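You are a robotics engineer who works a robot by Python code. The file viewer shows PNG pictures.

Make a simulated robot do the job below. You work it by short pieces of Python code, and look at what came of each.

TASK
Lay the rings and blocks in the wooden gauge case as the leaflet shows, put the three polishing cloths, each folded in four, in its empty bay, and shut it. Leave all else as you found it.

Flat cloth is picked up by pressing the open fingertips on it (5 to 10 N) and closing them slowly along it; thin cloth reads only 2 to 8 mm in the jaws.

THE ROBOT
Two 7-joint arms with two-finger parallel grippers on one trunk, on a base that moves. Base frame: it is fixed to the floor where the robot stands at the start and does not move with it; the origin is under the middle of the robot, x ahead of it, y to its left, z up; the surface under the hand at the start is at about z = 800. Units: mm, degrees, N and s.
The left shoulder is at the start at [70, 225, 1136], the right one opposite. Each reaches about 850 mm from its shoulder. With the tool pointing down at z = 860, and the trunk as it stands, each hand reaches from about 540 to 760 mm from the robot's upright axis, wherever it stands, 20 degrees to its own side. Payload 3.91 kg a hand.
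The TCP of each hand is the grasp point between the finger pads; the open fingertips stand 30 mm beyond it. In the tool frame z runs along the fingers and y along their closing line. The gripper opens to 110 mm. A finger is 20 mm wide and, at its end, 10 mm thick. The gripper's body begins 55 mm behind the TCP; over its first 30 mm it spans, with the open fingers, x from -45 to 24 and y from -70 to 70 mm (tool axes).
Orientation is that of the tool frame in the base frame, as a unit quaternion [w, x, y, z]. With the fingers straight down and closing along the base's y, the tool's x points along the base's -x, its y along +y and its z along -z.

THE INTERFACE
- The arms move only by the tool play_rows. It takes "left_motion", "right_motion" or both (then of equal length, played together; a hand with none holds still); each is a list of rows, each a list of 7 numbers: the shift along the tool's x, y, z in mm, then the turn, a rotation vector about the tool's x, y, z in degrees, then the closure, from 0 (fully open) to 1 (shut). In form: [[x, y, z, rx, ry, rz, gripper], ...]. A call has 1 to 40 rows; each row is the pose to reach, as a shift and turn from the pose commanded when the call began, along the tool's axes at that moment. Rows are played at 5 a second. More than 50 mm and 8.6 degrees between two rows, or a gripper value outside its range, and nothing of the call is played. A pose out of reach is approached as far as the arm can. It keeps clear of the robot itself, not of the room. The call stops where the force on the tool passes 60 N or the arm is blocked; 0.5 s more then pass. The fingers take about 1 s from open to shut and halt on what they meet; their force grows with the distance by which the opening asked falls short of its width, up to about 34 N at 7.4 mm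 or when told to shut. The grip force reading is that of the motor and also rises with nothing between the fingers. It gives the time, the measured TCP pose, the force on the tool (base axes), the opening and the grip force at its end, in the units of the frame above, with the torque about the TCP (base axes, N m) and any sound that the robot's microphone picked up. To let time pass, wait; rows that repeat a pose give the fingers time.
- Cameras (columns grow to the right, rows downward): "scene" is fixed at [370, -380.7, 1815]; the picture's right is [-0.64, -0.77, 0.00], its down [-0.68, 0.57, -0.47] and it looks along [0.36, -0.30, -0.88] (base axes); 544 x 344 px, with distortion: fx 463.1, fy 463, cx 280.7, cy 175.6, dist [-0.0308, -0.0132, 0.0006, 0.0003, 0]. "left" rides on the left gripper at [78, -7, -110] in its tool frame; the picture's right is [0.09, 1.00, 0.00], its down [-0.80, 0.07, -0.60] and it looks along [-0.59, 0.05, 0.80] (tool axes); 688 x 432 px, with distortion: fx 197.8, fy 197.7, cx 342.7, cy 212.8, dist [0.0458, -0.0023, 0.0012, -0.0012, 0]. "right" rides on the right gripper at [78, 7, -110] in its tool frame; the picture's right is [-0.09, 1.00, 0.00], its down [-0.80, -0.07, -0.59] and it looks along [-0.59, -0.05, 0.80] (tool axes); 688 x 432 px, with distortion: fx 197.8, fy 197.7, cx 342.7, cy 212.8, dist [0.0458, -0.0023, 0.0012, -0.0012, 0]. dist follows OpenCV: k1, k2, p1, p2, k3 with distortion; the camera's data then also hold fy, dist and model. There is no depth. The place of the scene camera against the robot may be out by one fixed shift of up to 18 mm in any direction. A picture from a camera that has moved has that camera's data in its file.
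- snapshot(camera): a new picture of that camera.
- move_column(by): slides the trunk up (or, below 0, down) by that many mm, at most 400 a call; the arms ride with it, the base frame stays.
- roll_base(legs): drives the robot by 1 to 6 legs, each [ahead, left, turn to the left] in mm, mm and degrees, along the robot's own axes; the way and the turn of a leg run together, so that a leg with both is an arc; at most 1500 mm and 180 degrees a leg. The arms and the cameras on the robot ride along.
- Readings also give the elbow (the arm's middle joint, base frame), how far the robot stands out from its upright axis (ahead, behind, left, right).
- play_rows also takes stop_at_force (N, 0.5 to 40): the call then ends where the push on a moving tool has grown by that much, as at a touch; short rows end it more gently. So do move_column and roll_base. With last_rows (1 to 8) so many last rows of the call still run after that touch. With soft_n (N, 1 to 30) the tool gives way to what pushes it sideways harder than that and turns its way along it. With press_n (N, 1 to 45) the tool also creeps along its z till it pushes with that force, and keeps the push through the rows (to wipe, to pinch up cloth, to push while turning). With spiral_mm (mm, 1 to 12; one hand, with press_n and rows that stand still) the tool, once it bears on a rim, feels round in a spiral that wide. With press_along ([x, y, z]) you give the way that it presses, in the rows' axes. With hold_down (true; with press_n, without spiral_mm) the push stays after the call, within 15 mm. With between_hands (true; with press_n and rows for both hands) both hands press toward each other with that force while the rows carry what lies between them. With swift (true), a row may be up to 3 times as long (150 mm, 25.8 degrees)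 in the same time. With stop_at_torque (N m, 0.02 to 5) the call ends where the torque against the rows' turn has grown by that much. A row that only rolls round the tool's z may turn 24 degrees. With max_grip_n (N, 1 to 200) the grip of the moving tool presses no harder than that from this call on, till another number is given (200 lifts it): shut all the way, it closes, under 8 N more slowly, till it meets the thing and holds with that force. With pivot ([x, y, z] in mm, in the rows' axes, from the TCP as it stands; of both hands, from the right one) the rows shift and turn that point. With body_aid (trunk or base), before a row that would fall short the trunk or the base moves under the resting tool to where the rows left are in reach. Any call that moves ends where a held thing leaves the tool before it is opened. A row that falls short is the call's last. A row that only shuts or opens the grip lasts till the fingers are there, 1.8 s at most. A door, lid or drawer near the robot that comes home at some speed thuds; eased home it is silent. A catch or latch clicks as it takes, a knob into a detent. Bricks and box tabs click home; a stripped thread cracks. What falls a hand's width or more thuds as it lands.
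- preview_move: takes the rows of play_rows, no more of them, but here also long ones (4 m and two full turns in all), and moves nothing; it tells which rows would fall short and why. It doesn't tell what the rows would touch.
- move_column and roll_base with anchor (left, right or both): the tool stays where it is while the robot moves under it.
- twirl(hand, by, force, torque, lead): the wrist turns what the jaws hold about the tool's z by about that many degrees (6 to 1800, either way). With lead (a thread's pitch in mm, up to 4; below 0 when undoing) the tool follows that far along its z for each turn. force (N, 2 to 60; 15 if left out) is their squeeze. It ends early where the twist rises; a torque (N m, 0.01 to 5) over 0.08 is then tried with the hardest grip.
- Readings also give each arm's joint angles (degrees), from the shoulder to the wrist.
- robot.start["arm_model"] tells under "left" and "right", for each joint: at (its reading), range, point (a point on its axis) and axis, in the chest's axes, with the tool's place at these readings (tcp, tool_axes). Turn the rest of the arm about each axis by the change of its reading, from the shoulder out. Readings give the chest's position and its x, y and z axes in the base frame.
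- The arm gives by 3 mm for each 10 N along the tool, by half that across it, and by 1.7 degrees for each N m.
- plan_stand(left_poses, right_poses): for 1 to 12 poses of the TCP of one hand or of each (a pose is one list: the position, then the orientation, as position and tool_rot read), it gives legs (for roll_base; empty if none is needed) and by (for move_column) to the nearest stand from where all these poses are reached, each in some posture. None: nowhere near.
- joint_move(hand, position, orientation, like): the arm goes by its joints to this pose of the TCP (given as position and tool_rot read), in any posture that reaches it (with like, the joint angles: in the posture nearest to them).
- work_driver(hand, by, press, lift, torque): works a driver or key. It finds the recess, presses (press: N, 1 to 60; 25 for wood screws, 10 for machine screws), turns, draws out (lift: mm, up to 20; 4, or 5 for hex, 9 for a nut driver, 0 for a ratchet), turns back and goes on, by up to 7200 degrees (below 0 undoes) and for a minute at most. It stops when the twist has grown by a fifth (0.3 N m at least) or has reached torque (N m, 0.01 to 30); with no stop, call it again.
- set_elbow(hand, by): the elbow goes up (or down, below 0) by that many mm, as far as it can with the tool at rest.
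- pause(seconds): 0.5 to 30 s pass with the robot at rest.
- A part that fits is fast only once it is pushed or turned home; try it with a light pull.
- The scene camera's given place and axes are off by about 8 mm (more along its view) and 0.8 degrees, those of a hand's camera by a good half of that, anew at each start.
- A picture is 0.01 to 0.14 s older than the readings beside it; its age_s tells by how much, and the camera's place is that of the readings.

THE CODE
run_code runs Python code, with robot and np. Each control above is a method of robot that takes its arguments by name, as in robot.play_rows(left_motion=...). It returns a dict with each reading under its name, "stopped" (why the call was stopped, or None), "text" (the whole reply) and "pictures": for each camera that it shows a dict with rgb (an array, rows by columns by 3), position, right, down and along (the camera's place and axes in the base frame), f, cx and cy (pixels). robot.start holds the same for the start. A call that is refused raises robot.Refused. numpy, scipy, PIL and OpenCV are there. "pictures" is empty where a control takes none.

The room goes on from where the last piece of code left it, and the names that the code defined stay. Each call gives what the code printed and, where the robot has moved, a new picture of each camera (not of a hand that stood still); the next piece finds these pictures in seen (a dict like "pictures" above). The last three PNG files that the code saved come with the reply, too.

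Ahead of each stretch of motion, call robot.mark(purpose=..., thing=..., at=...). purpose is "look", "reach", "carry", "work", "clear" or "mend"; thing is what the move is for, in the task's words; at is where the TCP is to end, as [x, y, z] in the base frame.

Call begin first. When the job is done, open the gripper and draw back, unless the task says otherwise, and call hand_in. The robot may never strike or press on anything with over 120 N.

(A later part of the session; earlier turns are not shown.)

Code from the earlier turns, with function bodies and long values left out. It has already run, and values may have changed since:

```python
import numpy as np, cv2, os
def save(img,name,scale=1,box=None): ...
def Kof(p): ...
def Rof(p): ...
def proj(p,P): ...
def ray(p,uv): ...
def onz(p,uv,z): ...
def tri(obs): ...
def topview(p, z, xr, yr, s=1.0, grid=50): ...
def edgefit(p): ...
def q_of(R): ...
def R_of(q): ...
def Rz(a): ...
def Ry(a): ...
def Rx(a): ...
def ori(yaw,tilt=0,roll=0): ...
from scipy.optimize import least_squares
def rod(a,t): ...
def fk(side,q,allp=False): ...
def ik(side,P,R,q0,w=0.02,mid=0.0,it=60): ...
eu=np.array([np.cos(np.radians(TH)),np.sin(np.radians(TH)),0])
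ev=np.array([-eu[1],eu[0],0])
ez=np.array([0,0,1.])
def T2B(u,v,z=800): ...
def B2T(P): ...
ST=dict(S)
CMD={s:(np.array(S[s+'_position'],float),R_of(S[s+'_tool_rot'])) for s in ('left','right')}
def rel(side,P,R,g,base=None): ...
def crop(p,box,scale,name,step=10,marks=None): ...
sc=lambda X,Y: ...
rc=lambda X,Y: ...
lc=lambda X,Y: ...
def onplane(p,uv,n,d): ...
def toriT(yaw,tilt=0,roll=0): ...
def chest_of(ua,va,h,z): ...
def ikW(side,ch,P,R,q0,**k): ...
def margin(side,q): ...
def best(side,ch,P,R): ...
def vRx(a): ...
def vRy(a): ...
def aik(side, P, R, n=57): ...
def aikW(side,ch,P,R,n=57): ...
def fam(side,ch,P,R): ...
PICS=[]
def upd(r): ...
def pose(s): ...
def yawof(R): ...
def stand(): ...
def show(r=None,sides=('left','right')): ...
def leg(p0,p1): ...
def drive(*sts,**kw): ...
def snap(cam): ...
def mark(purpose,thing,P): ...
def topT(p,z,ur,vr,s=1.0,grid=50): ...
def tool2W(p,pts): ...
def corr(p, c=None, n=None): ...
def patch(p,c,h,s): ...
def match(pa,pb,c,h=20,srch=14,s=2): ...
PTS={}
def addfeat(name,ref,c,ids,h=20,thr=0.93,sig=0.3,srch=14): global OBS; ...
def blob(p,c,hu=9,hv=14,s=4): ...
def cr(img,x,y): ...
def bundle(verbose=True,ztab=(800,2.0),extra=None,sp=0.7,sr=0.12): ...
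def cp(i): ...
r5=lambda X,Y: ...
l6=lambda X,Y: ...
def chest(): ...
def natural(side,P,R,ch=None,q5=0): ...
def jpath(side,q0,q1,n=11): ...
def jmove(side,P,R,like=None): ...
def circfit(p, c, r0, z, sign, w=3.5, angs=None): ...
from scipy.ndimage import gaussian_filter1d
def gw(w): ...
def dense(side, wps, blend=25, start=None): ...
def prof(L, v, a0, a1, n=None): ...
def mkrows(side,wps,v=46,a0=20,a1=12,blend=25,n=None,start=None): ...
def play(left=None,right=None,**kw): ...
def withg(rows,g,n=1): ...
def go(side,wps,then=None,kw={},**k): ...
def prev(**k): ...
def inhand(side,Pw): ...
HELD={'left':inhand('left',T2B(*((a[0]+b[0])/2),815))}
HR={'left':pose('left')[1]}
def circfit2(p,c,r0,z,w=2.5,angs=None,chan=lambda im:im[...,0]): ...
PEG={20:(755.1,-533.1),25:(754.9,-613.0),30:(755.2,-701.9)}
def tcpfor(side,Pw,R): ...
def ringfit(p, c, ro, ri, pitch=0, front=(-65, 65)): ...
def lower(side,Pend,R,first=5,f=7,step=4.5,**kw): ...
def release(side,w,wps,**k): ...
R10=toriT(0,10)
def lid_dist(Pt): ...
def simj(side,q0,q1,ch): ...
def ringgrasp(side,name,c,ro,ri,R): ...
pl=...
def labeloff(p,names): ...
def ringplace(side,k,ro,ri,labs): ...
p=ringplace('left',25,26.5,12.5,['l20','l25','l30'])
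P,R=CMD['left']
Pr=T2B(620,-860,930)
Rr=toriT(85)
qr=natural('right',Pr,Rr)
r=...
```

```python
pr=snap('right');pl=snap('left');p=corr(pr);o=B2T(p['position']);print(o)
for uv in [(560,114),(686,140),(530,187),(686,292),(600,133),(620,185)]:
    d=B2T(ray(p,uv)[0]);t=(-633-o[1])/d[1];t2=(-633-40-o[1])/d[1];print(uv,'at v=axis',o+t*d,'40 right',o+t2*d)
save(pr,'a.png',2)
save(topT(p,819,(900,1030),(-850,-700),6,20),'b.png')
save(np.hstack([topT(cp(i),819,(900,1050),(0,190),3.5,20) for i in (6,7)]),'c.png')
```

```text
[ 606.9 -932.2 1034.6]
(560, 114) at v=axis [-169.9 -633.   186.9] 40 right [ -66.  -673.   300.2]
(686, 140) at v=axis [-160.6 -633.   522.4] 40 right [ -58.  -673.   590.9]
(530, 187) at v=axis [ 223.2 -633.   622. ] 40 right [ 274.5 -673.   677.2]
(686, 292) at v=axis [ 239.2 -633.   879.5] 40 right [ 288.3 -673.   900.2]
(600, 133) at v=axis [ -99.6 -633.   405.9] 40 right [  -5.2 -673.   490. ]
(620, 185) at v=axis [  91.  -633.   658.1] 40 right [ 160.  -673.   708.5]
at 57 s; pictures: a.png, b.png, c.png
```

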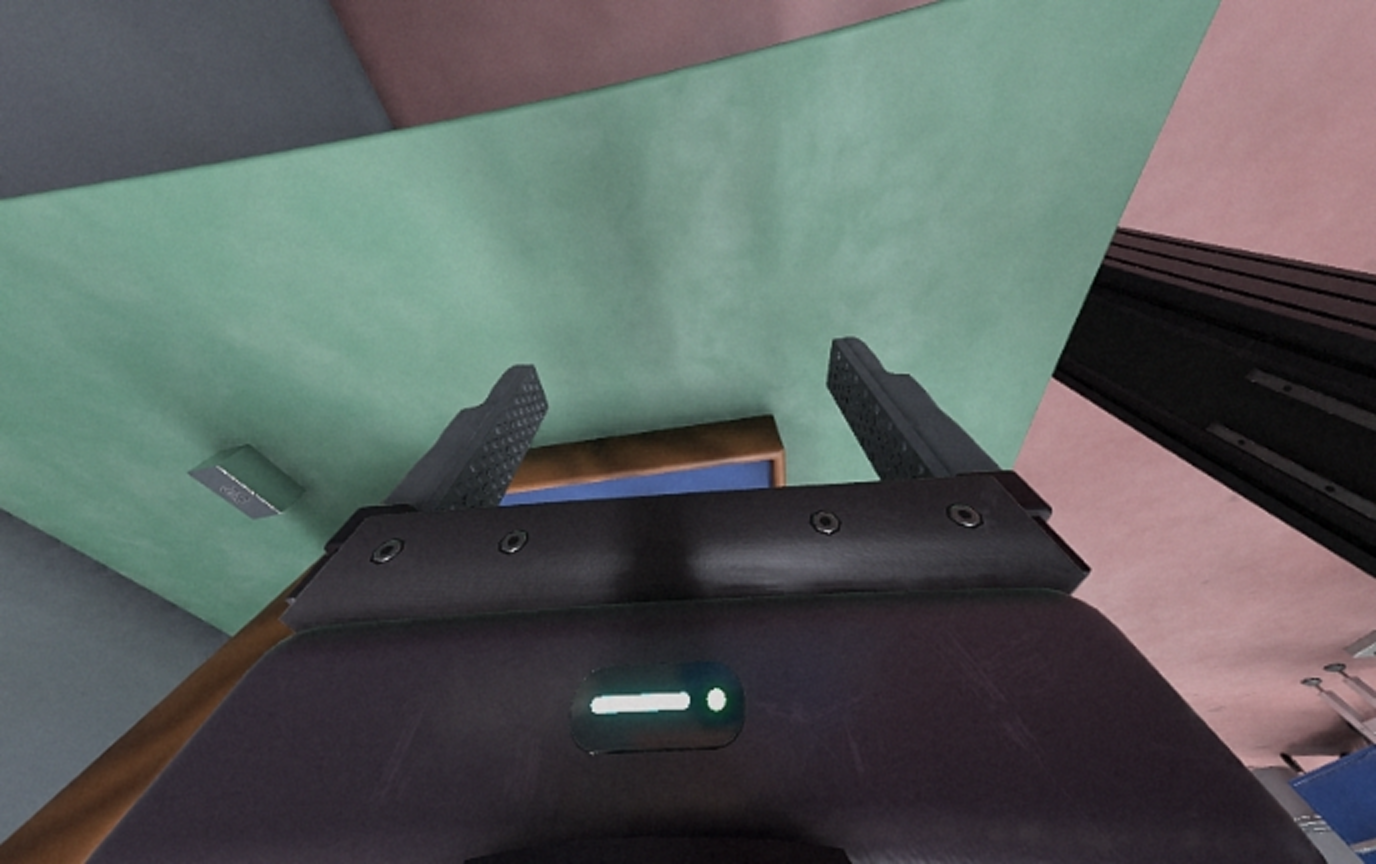

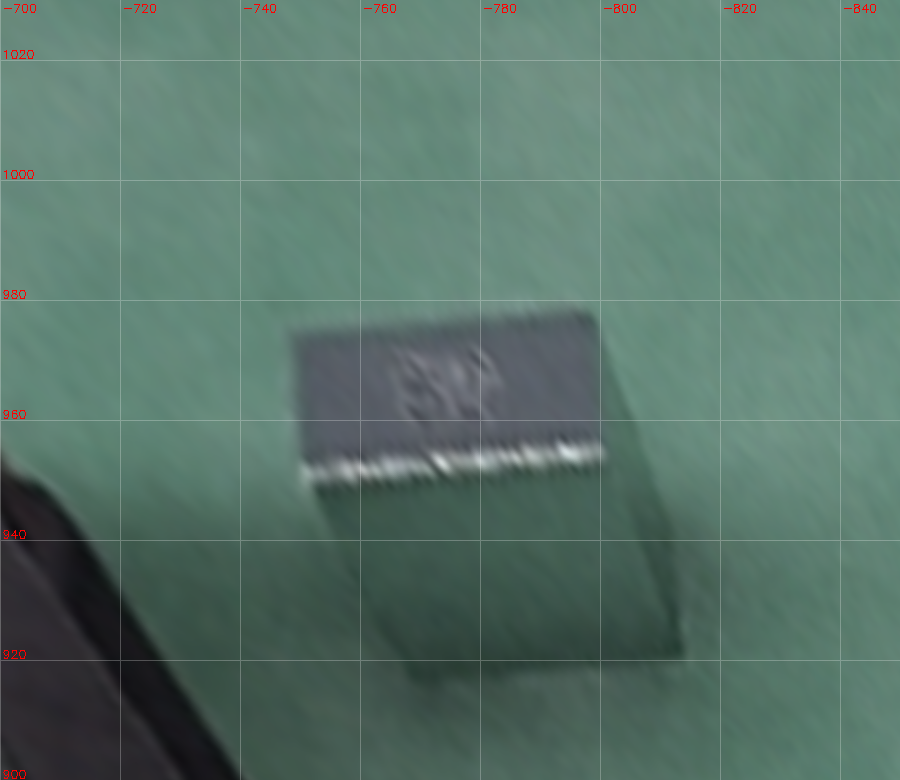

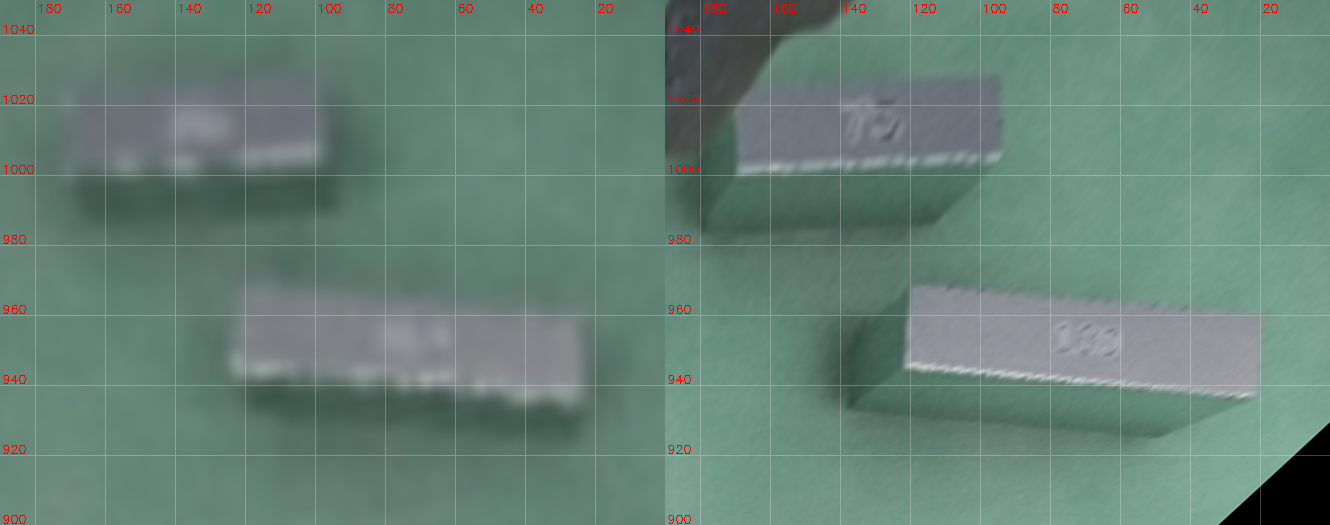

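```python
mark('reach','ring 30 and block 100',T2B(815,305,922))
r=drive((310,150,0));show(r)
pl=snap('left');pr=snap('right')
a=circfit(corr(pl),PTS['r30'][:2],30,815.1,1,2.5);b=circfit(corr(pl),a[0],15,815.1,-1,2);print(a,b)
```

```text
t 62.0 stopped None stand [307.  174.3  -0.2] chest z 1286.2
  left T [814.2 327.1 921.6] yaw -0.2 z [0.166, -0.003, -0.986] w 81.6 gf 0.1 F [-1.1 -0.7 -1.3] q [10, -8, 1, 102, -36, -104, 33]
  right T [740.1 -55.1 930. ] yaw 85.1 z [0.002, -0.001, -1.0] w 110.1 gf 0.1 F [-1.7  2.1  1.8] q [0, 0, 1, 115, -2, -115, -85]
(array([831.5, 147.4]), np.float64(30.03803842056074), np.float64(0.20317478724939342)) (array([831.2, 147.8]), np.float64(15.100970188609887), np.float64(0.43815388901632435))
at 62 s; pictures: scene, right, left
```

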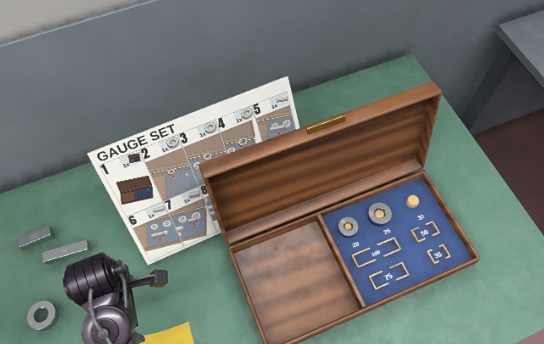

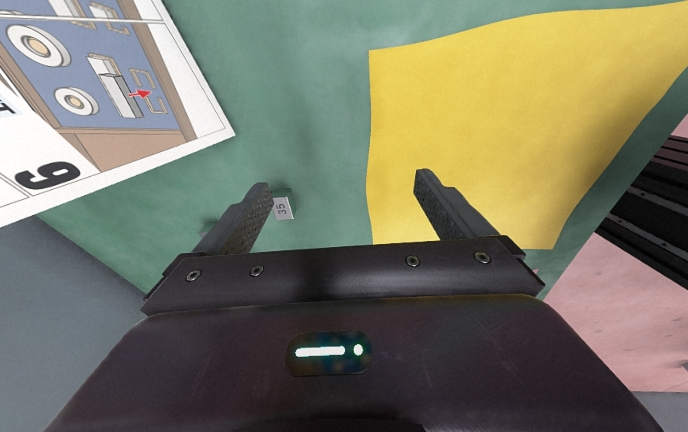

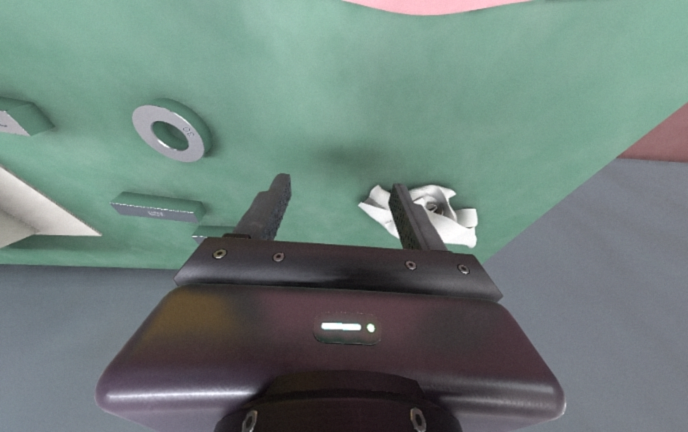

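```python
def both(wl,wr,**k):
    a=mkrows('left',wl,**k);b=mkrows('right',wr,**k);n=max(len(a),len(b))
    return mkrows('left',wl,n=n,**k),mkrows('right',wr,n=n,**k)
p=ringgrasp('left','ring 30',(831.3,147.8),30,15,R10)
crop(p,(270,120,420,260),5,'a.png')
if 57<ST['left_gripper_width']<62:
    P,R=CMD['left'];Rb=toriT(84.8);Pb=T2B(951,72,885)
    mark('reach','block 100',Pb)
    a=mkrows('left',[(P+[0,0,50],R,1),(T2B(812,304,912),R,1)],blend=40)
    b=mkrows('right',[(T2B(860,10,915),Rb,gw(70)),(Pb,Rb,gw(50))],blend=40,a1=8)
    b=[[0,0,0,0,0,0,0.0]]*2+b;a=a+[a[-1]]*(len(b)-len(a));prev(left=a,right=b)
```

```text
t 65.4 stopped None stand [307.  174.5  -0.2] chest z 1286.2
  | left joints allow a turn about the tool's z of: [350.0, -60.0]
  left T [827.4 148.3 833.3] yaw -0.2 z [0.173, 0.0, -0.985] w 58.8 gf 33.9 F [-1.4 -1.7 -0.1] q [22, -5, -32, 74, -23, -86, 55]
ring [832.  148.8 816.3  -1.2] 0.3416193619923309
[-1.6  0.6 17.6]
every row is in reach
at 65 s; pictures: scene, left, a.png
```

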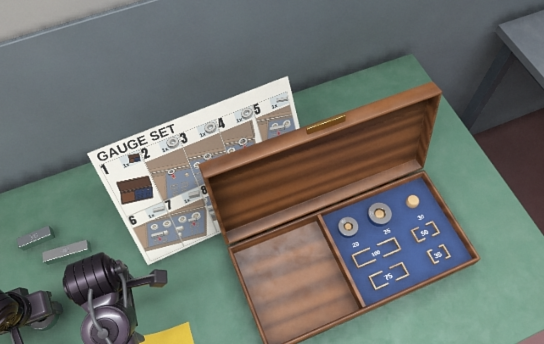

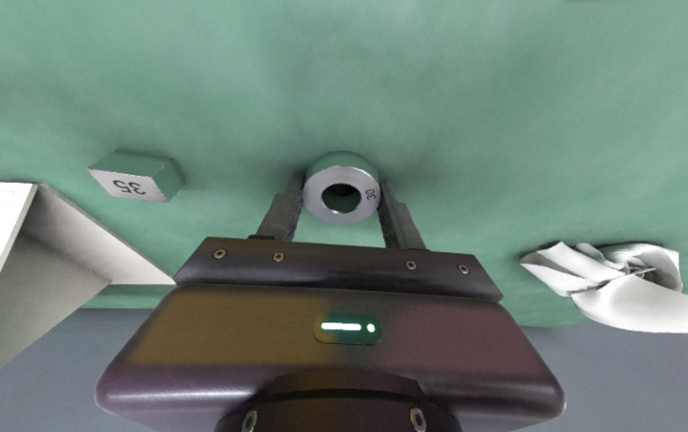

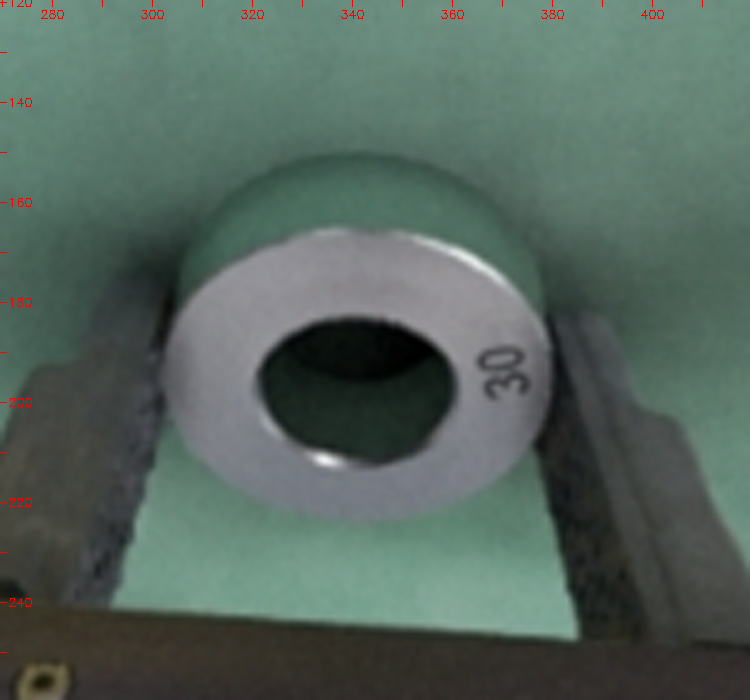

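```python
r=play(left=a,right=b);show(r)
pr=snap('right')
def rectfit(p,c,yaw,L,W,z,w=2.0,sides='ABCD',skip=0):
    # top face of a block: centre (u,v), yaw of the long axis (from u), length, width
    im=cv2.GaussianBlur(p['rgb'].astype(np.float32),(0,0),0.5);x=np.array([c[0],c[1],yaw,L,W],float)
    for it in range(3):
        a=np.radians(x[2]);e1=np.array([np.cos(a),np.sin(a)]);e2=np.array([-e1[1],e1[0]]);E=[]
        for k,(n,t,h,l) in zip('ABCD',((e2,e1,x[4]/2,x[3]/2),(-e2,e1,x[4]/2,x[3]/2),(e1,e2,x[3]/2,x[4]/2),(-e1,e2,x[3]/2,x[4]/2))):
            if k not in sides: continue
            for s_ in np.arange(-l+2.5,l-2.4,1.5):
                if k in 'AB' and abs(s_)<skip: continue
                rs=np.arange(h-w,h+w+.01,0.1);Q=x[:2]+s_*t+rs[:,None]*n
                uv=proj(p,Q[:,:1]*eu+Q[:,1:]*ev+z*ez).astype(np.float32)
                if uv.min()<0: continue
                val=cv2.remap(im,uv[:,0][None],uv[:,1][None],cv2.INTER_CUBIC)[0]
                gsc=val[:,0]+val[:,2]-2*val[:,1]*GREENW
                g=np.linalg.norm(np.gradient(gaussian_filter1d(val,3,axis=0),axis=0),axis=1) if not GREENW else -np.gradient(gaussian_filter1d(gsc+0.5*val.sum(1)*0,3))
                i=g.argmax()
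                if 0<i<len(rs)-1: E.append(('ABCD'.index(k),*Q[i]))
        E=np.array(E);k=E[:,0].astype(int)
        def f(y):
            a=np.radians(y[2]);e1=np.array([np.cos(a),np.sin(a)]);e2=np.array([-e1[1],e1[0]]);d=E[:,1:]-y[:2]
            return np.r_[np.choose(k,[d@e2-y[4]/2,-d@e2-y[4]/2,d@e1-y[3]/2,-d@e1-y[3]/2]),(y[3]-L)*0.3,(y[4]-W)*0.3]
        s=least_squares(f,x,loss='soft_l1',f_scale=0.3);x=s.x
    return x,np.median(np.abs(s.fun))
GREENW=0
def rectpts(x,z):
    a=np.radians(x[2]);e1=np.array([np.cos(a),np.sin(a)]);e2=np.array([-e1[1],e1[0]])
    return np.array([T2B(*(x[:2]+s1*e1*x[3]/2+s2*e2*x[4]/2),z) for s1,s2 in((1,1),(1,-1),(-1,-1),(-1,1))])
x,e=rectfit(corr(pr),(951,72),85,100,24,821);print(x,e)
crop(pr,(230,40,450,250),5,'a.png',10,proj(corr(pr),rectpts(x,821)))
save(topT(corr(pr),821,(910,1050),(0,190),5,10),'b.png')
```

```text
t 68.8 stopped None stand [307.  174.5  -0.2] chest z 1286.1
  | left joints allow a turn about the tool's z of: [0.0, -210.0]
  | right joints allow a turn about the tool's z of: [140.0, -160.0]
  left T [811.7 303.  911.7] yaw -0.2 z [0.173, 0.0, -0.985] w 58.8 gf 34.3 F [-0.6  0.3 -5.3] q [9, -7, -4, 101, -35, -102, 38]
  right T [951.   71.7 884.5] yaw 84.5 z [0.001, -0.006, -1.0] w 49.8 gf 0.0 F [-0.3  0.2  1.9] q [42, -8, -10, 50, 0, -93, -72]
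[950.2  74.4  84.9 100.7  23.7] 0.10037167013227233
at 69 s; pictures: scene, right, left, a.png, b.png
```

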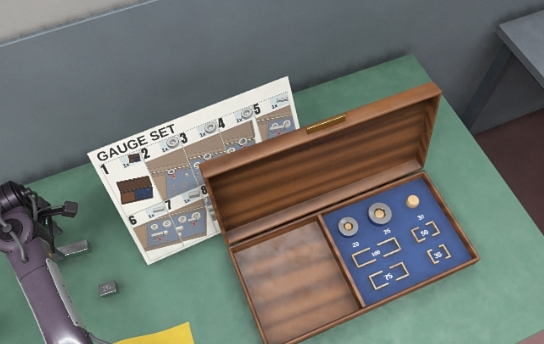

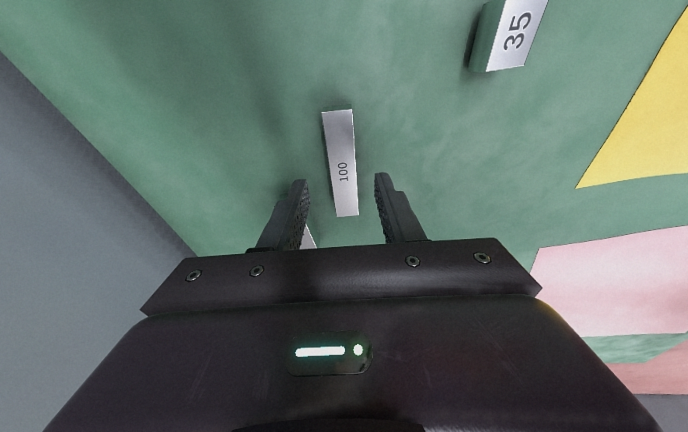

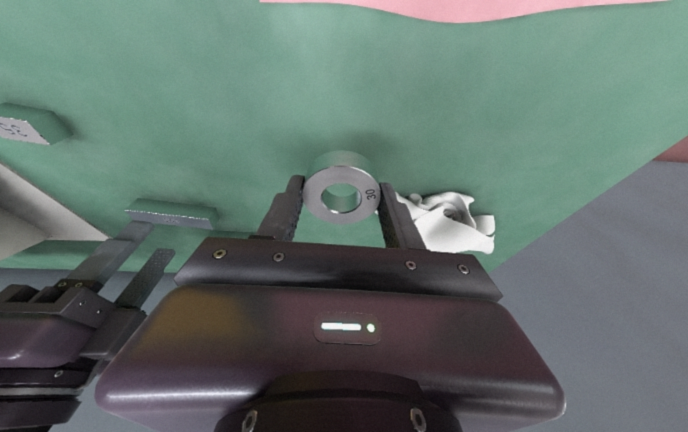

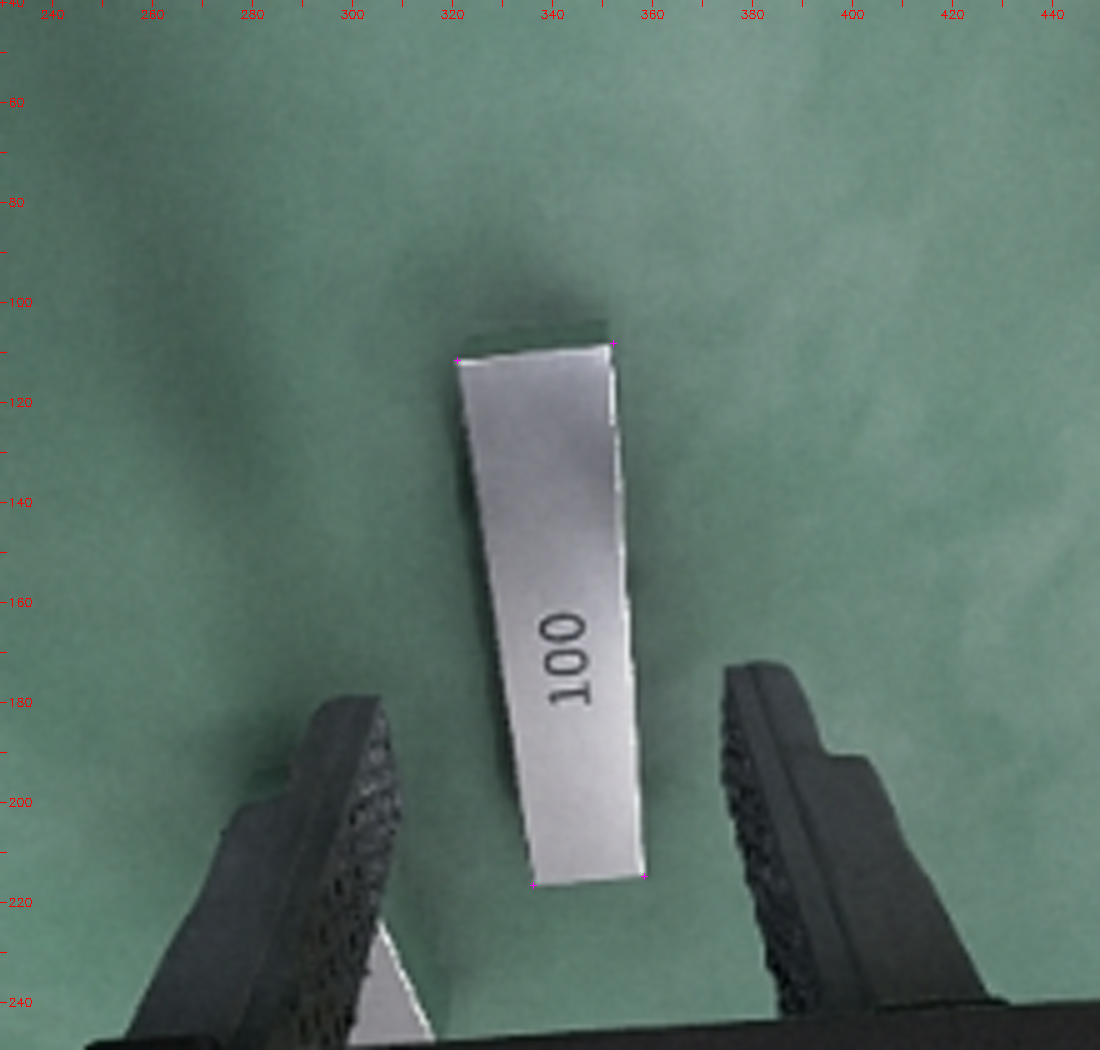

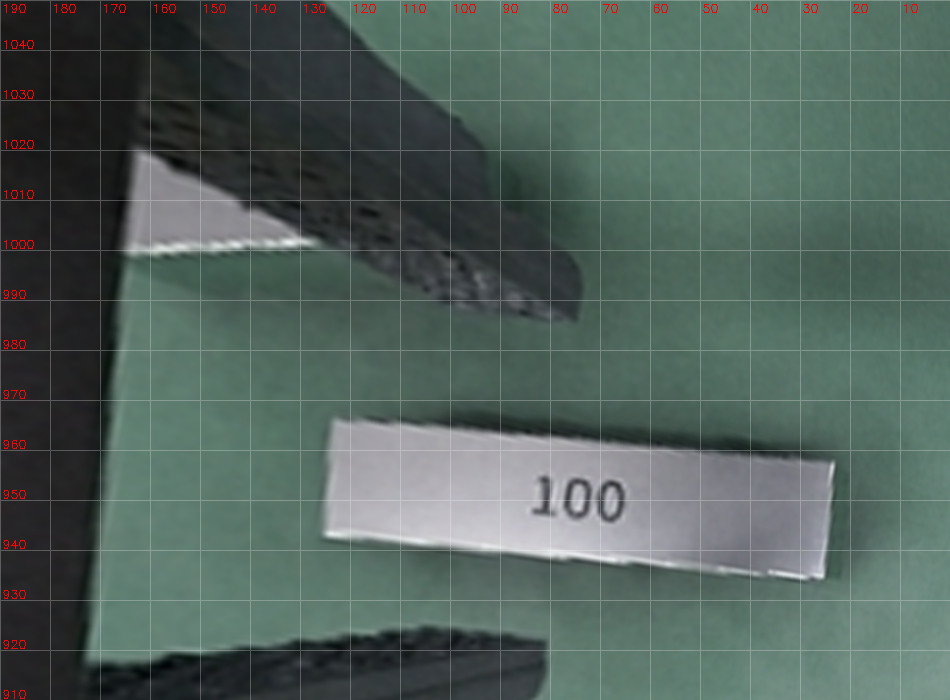

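```python
def blockgrasp(side,name,x,R=None,z=839.5,w=44):
    R=toriT(x[2]) if R is None else R;Pg=T2B(x[0],x[1],z);mark('reach',name,Pg)
    rows=mkrows(side,[(Pg+[0,0,22],R,gw(w)),(Pg,R,gw(w))],a0=12,a1=6,blend=12)
    r=play(**{side:withg(rows,1.0)});show(r,[side]);return snap(side)
def blockheld(side,p,x,L,z=822):
    y,e=rectfit(corr(p),x[:2],x[2],L,23.3,z,skip=22);print('block',y,e)
    HELD[side]=inhand(side,T2B(y[0],y[1],z));P,R=pose(side);HR[side]=Rz(90-y[2])@R;print(HELD[side],'yaw',yawof(HR[side]))
    crop(p,(260,70,430,260),5,'a.png',10,proj(corr(p),rectpts(y,z)))
p=blockgrasp('right','block 100',x);blockheld('right',p,x,100)
ids=[q['id'] for q in PICS if q['cam']=='left' and 20<q['t']<58];print(ids,[PICS[i]['t'] for i in ids])
save(np.vstack([topT(corr(PICS[i]),828.3,(590,710),(-740,-490),5,10) for i in (ids[4],ids[-1])]),'b.png')
```

```text
t 70.6 stopped None stand [307.  174.5  -0.2] chest z 1286.1
  | right joints allow a turn about the tool's z of: [290.0, -150.0]
  right T [950.5  74.6 839.9] yaw 85.1 z [-0.003, 0.003, -1.0] w 23.7 gf 33.4 F [-2.   2.2  2.4] q [43, -8, -9, 41, 0, -85, -72]
block [950.6  74.8  85.1 101.8  23.8] 0.10092473537685365
[-0.2 -0.2 17.9] yaw 89.9341043650216
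[9, 11, 12, 13, 14, 16, 17, 18, 19, 21] [23.4, 24.8, 26.6, 30.1, 34.2, 37.2, 44.1, 45.6, 47.2, 57.4]
at 71 s; pictures: scene, right, a.png, b.png
```

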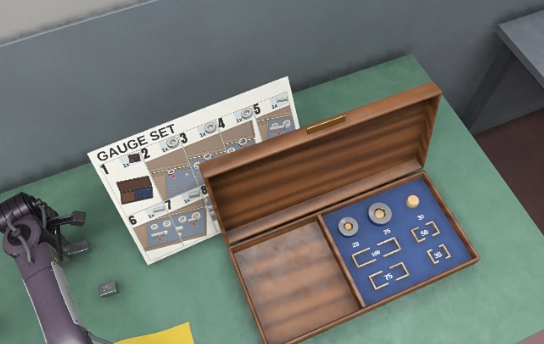

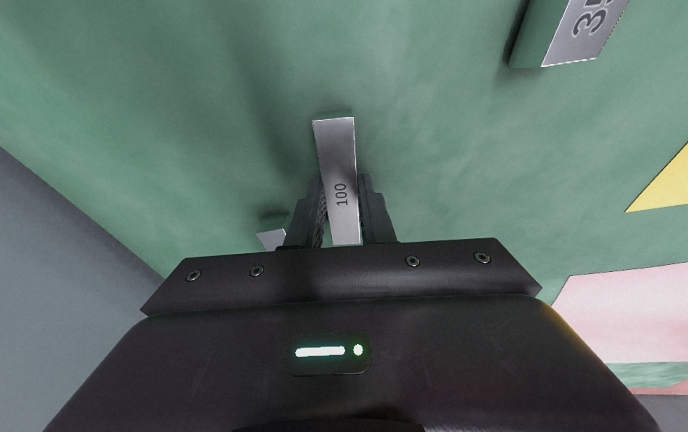

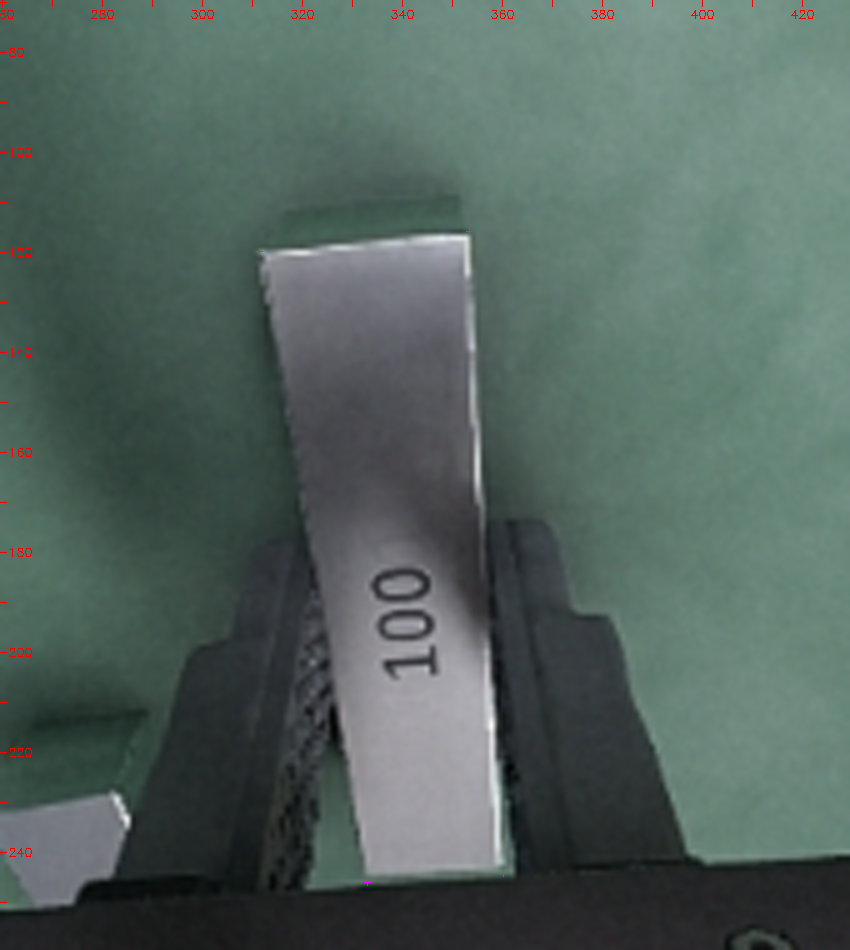

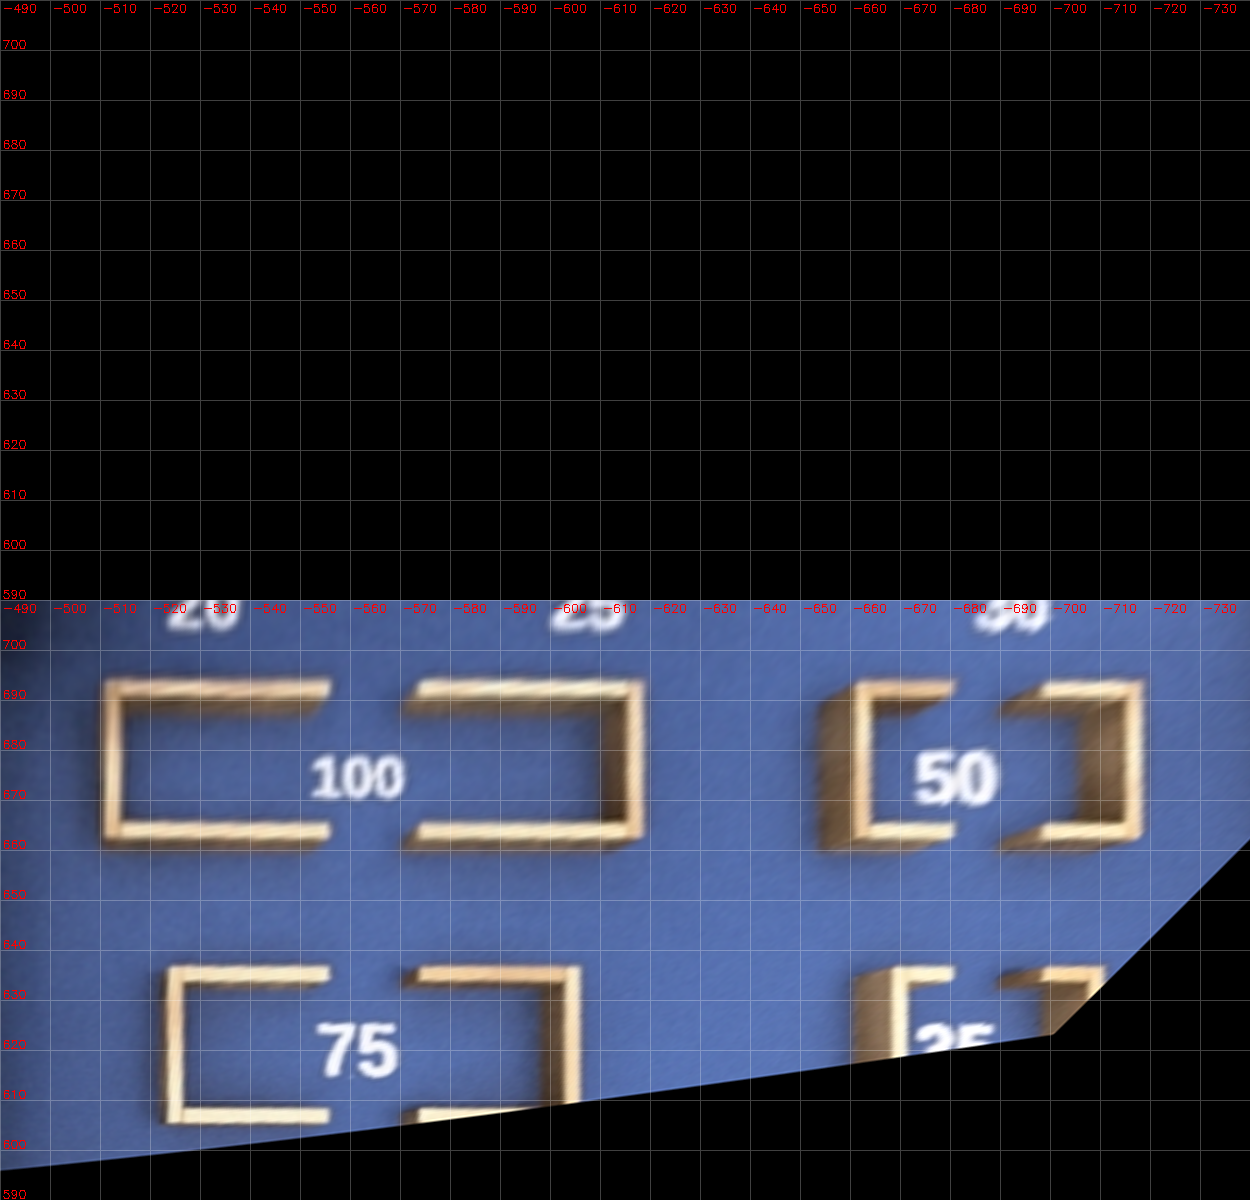

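```python
HELD['right']=np.array([0.3,-0.2,16.2])
mark('carry','ring 30 and block 100',T2B(620,-900,910))
P,R=CMD['right']
r=go('right',[(P+[0,0,50],R,1),(T2B(737,-86,910),HR['right'],1)],blend=40,a0=14);show(r,['right'])
r=drive((190,-640,0));show(r)
pl=snap('left');pr=snap('right')
print(labeloff(pl,['l100','l50','l75']))
R=HR['left'];Pa=tcpfor('left',T2B(*PEG[30],859),R);prev(left=mkrows('left',[(Pa+[0,0,22],R,1),(Pa-[0,0,24],R,1)]))
save(np.hstack([cv2.resize(q['rgb'][90:260,290:390],None,fx=5,fy=5,interpolation=cv2.INTER_CUBIC) for q in (p,pr)]),'a.png')
```

```text
t 73.6 stopped None stand [307.  174.5  -0.2] chest z 1286.3
  | right joints allow a turn about the tool's z of: [60.0, -60.0]
  right T [737.  -85.4 909.1] yaw 89.8 z [0.002, 0.006, -1.0] w 23.7 gf 34.2 F [-0.8  2.1 -1. ] q [-1, -2, 8, 113, -5, -112, -93]
t 78.4 stopped None stand [ 204.5 -652.7    1.4] chest z 1286.3
  left T [ 703.3 -510.6  911.8] yaw 1.2 z [0.173, 0.002, -0.985] w 58.8 gf 34.0 F [-1.2 -0.9 -4.7] q [9, -7, -4, 101, -35, -102, 38]
  right T [ 637.9 -900.7  909.6] yaw 91.2 z [0.002, 0.003, -1.0] w 23.7 gf 34.0 F [-1.   1.2 -2.3] q [-1, -2, 8, 113, -5, -112, -93]
label offsets [[-0.7, 0.5], [-1.1, 1.0]]
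[-0.9  0.8]
left hand would fall short: row 5, 6, 7, 8 (row 5: the arm would meet the robot's body; short by 30.0 mm and 0.0 degrees; another posture of the arm reaches the last pose; with body_aid the robot looks for a place from which the rows are in reach)
at 78 s; pictures: scene, right, left, a.png
```

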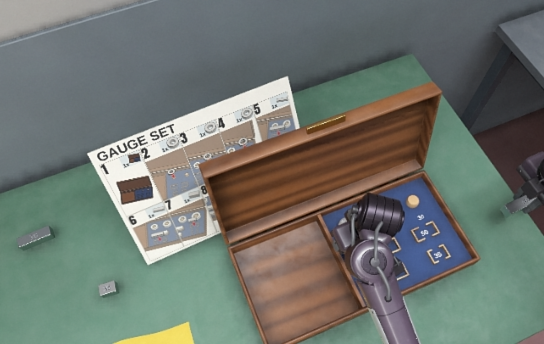

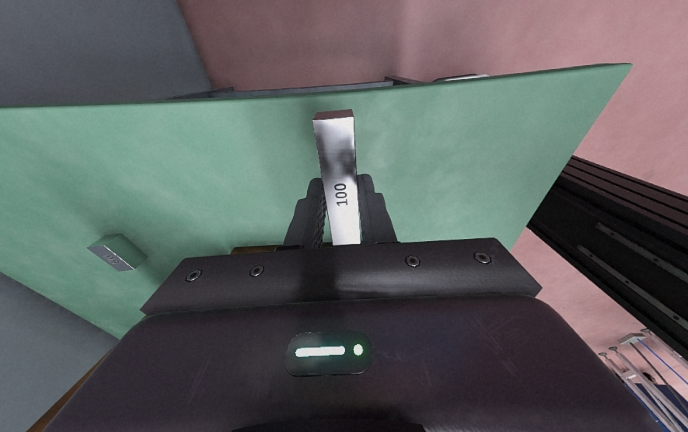

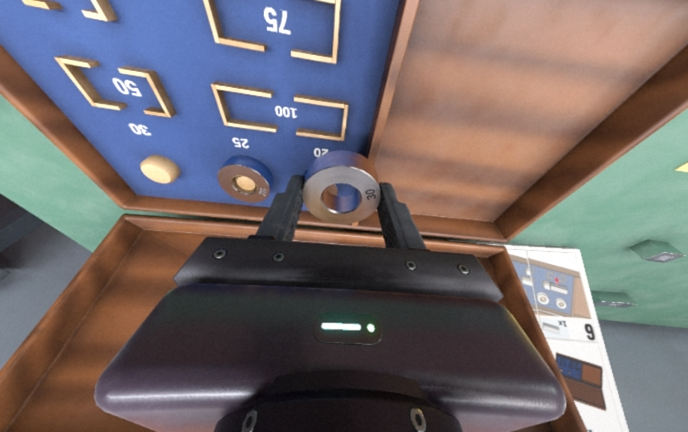

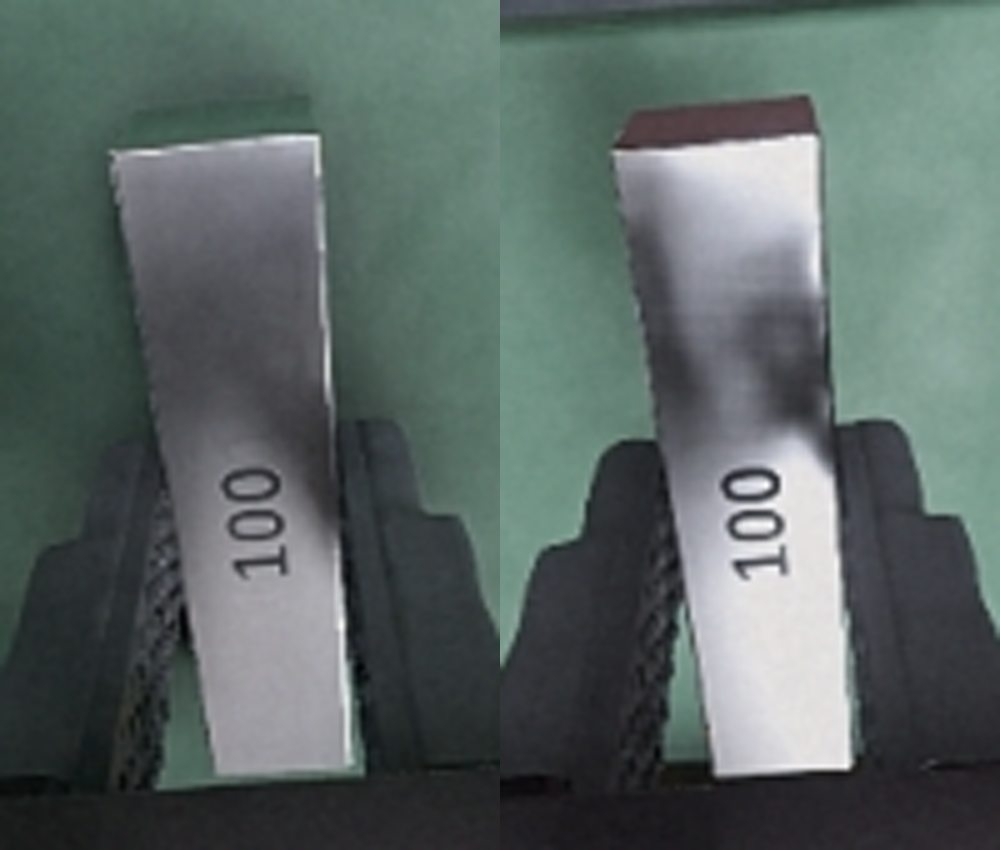

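```python
def natural(side,P,R,ch=None,q5=0):
    Q,m=aikW(side,ch or chest(),P,R,85)
    if not len(Q): return None
    sel=(Q[:,5]<-20)&(Q[:,1]<88)
    if not sel.any(): return None
    Q=Q[sel];m=m[sel];c=np.abs(Q[:,4]-q5)*0.3+np.clip(8-m,0,None)*3
    return Q[c.argmin()]
R=HR['left'];Pa=tcpfor('left',T2B(*PEG[30],885),R);print(B2T(Pa))
for q5 in (0,15,30):
    print(natural('left',Pa,R,q5=q5))
q=natural('left',Pa,R,q5=20);jpath('left',ST['left_joint angles'],q,6);print(np.round(simj('left',ST['left_joint angles'],q,chest())))
```

```text
[ 750.6 -702.5  902. ]
[ 28.7 -13.2 -33.8  70.5   0.  -92.9  34.4]
[ 28.8 -13.7 -36.3  69.9  14.  -92.8  22.9]
[ 29.7 -14.9 -38.7  68.   30.  -92.5   9.5]
0.0 [ 700.6 -509.2  912.7] [0.18, 0.0, -0.98] elbow [ 337.4 -458.6  995.1] wrist [ 667.2 -509.3 1099.7]
0.2 [ 718.2 -562.1  911.7] [0.16, -0.06, -0.99] elbow [ 357.3 -467.8 1001.7] wrist [ 688.7 -551.2 1099.1]
0.4 [ 730.7 -609.7  910.9] [0.14, -0.08, -0.99] elbow [ 376.2 -477.  1009.8] wrist [ 704.  -593.5 1098.3]
0.6 [ 739.2 -650.   909.2] [0.14, -0.08, -0.99] elbow [ 394.  -486.  1019.3] wrist [ 713.4 -634.1 1096.8]
0.8 [ 745.6 -681.6  906.6] [0.15, -0.05, -0.99] elbow [ 410.7 -494.9 1030.1] wrist [ 717.7 -671.1 1094.3]
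1.0 [ 751.8 -703.1  903.8] [0.18, -0.0, -0.98] elbow [ 426.2 -503.6 1041.9] wrist [ 718.2 -702.7 1090.8]
[  5.  56. 872. 787.]
at 78 s; pictures: none, as the robot has not moved
```

```python
def family(side,P,R,ch=None,n=29):
    Q,m=aikW(side,ch or chest(),P,R,n)
    for q,mm in zip(Q,m):
        if q[5]<-20 and q[1]<88: print(q.round().astype(int),round(mm),fk(side,q,True)[2][3].round())
family('left',tcpfor('left',T2B(*PEG[30],845),R),R,n=15)
print('now',fk('left',ST['left_joint angles'],True)[2][3].round())
print('blocked earlier',fk('left',[10,-9,2,102,-36,-104,34],True)[2][3].round(),'ok at',fk('left',[42,-8,-10,50,0,-93,-72],True)[2][3].round(),fk('left',[25,-6,-23,75,-18,-91,42],True)[2][3].round())
for v in (-620,-650,-680,-702):
    for u in (755,):
        P=tcpfor('left',T2B(u,v,850),R);print(v,end=' ');prev(left=mkrows('left',[(P,R,1)]))
```

```text
[ 52  -7 -53  47 -72 -60 115] 12 [ 308.  174. -170.]
[ 41 -10 -36  53 -60 -77  94] 13 [ 273.  165. -210.]
[ 36 -11 -32  58 -48 -83  80] 12 [ 253.  161. -226.]
[ 33 -11 -32  61 -36 -85  67] 12 [ 240.  159. -236.]
[ 30 -12 -32  63 -24 -86  56] 11 [ 230.  156. -242.]
[ 29 -12 -33  65 -12 -87  45] 11 [ 222.  153. -246.]
[ 28 -13 -34  65   0 -87  35] 10 [ 218.  149. -248.]
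[ 28 -14 -36  65  12 -87  24] 9 [ 215.  143. -247.]
[ 28 -16 -36  63  24 -86  14] 7 [ 214.  135. -245.]
[ 28 -18 -36  61  36 -85   2] 5 [ 214.  123. -241.]
[ 29 -21 -35  58  48 -83 -10] 2 [ 215.  108. -233.]
[ 68  -6 -85  47 -72 -29 135] 12 [ 341.  175. -110.]
now [ 134.  189. -291.]
blocked earlier [ 138.  181. -288.] ok at [ 280.  182. -207.] [ 210.  188. -261.]
-620 every row is in reach
-650 every row is in reach
-680 every row is in reach
-702 left hand would fall short: row 6 (row 6: the arm would meet the robot's body; short by 19.0 mm and 0.0 degrees; another posture of the arm reaches the last pose; with body_aid the robot looks for a place from which the rows are in reach)
at 78 s; pictures: scene
```

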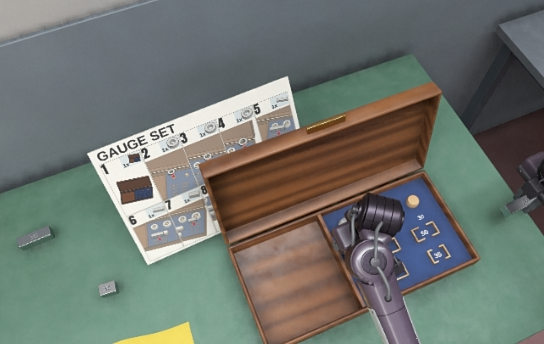

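```python
R=HR['left']
print(natural('left',tcpfor('left',T2B(*PEG[30],840),R),R,chest_of(204,-653,-11,1286)),natural('right',T2B(678,-565,860),toriT(90),chest_of(204,-653,17,1286)))
mark('carry','ring 30',tcpfor('left',T2B(*PEG[30],837),R))
s=stand();r=drive((s[0],s[1],-11));show(r)
Pa=tcpfor('left',T2B(*PEG[30],859),R);rr=robot.preview_move(left_motion=mkrows('left',[(Pa+[0,0,22],R,1),(Pa-[0,0,24],R,1)]));print(rr['text'])
if 'every row' in rr['text']:
    p=ringplace('left',30,30,15,['l25','l30']);crop(p,(230,90,450,250),5,'a.png',10)
```

```text
[ 20.6  -3.2 -25.1  78.2   0.  -90.2  35.9] [  12.4   -5.   -21.7   87.9    0.  -101.2  -50.8]
t 79.7 stopped None stand [ 206.  -652.3  -10.8] chest z 1286.3
  left T [ 722.3 -619.2  911.7] yaw -11.0 z [0.169, -0.032, -0.985] w 58.8 gf 34.1 F [-1.1 -0.8 -3.9] q [9, -7, -4, 101, -35, -102, 38]
  right T [ 575.7 -986.5  909.3] yaw 79.0 z [0.003, 0.003, -1.0] w 23.7 gf 34.0 F [ 0.1  0.7 -1.8] q [-1, -2, 8, 113, -5, -112, -93]
every row is in reach
t 82.0 stopped None stand [ 206.  -652.3  -10.8] chest z 1286.3
  | left joints allow a turn about the tool's z of: [280.0, -200.0]
  left T [ 750.2 -701.6  876.5] yaw -0.3 z [0.174, -0.004, -0.985] w 58.8 gf 34.4 F [-1.2 -1.6 -3.9] q [20, -4, -20, 82, -24, -94, 55]
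[ 754.8 -701.1  859.5] [ 754.3 -701.3  859.8   -1.2] 0.382208055242824
label offsets [[-0.6, 0.9], [-0.5, 0.5]]
t 83.6 stopped stopped in row 5 (left hand): the force on the tool changed by as much as was asked; the commanded pose now lies on the row's line, as far along as the tool got stand [ 206.1 -652.2  -10.8] chest z 1286.3
  | left joints allow a turn about the tool's z of: [290.0, -190.0]
  | stopped in row 5 (left hand): the force on the tool changed by as much as was asked; the commanded pose now lies on the row's line, as far along as the tool got
  left T [ 750.4 -702.3  866.5] yaw -0.0 z [0.176, 0.007, -0.984] w 58.8 gf 33.4 F [-0.3 -0.1 -2.4] q [20, -3, -22, 81, -23, -92, 55]
[ 755.1 -701.6  849.5]
at 84 s; pictures: scene, right, left, a.png
```

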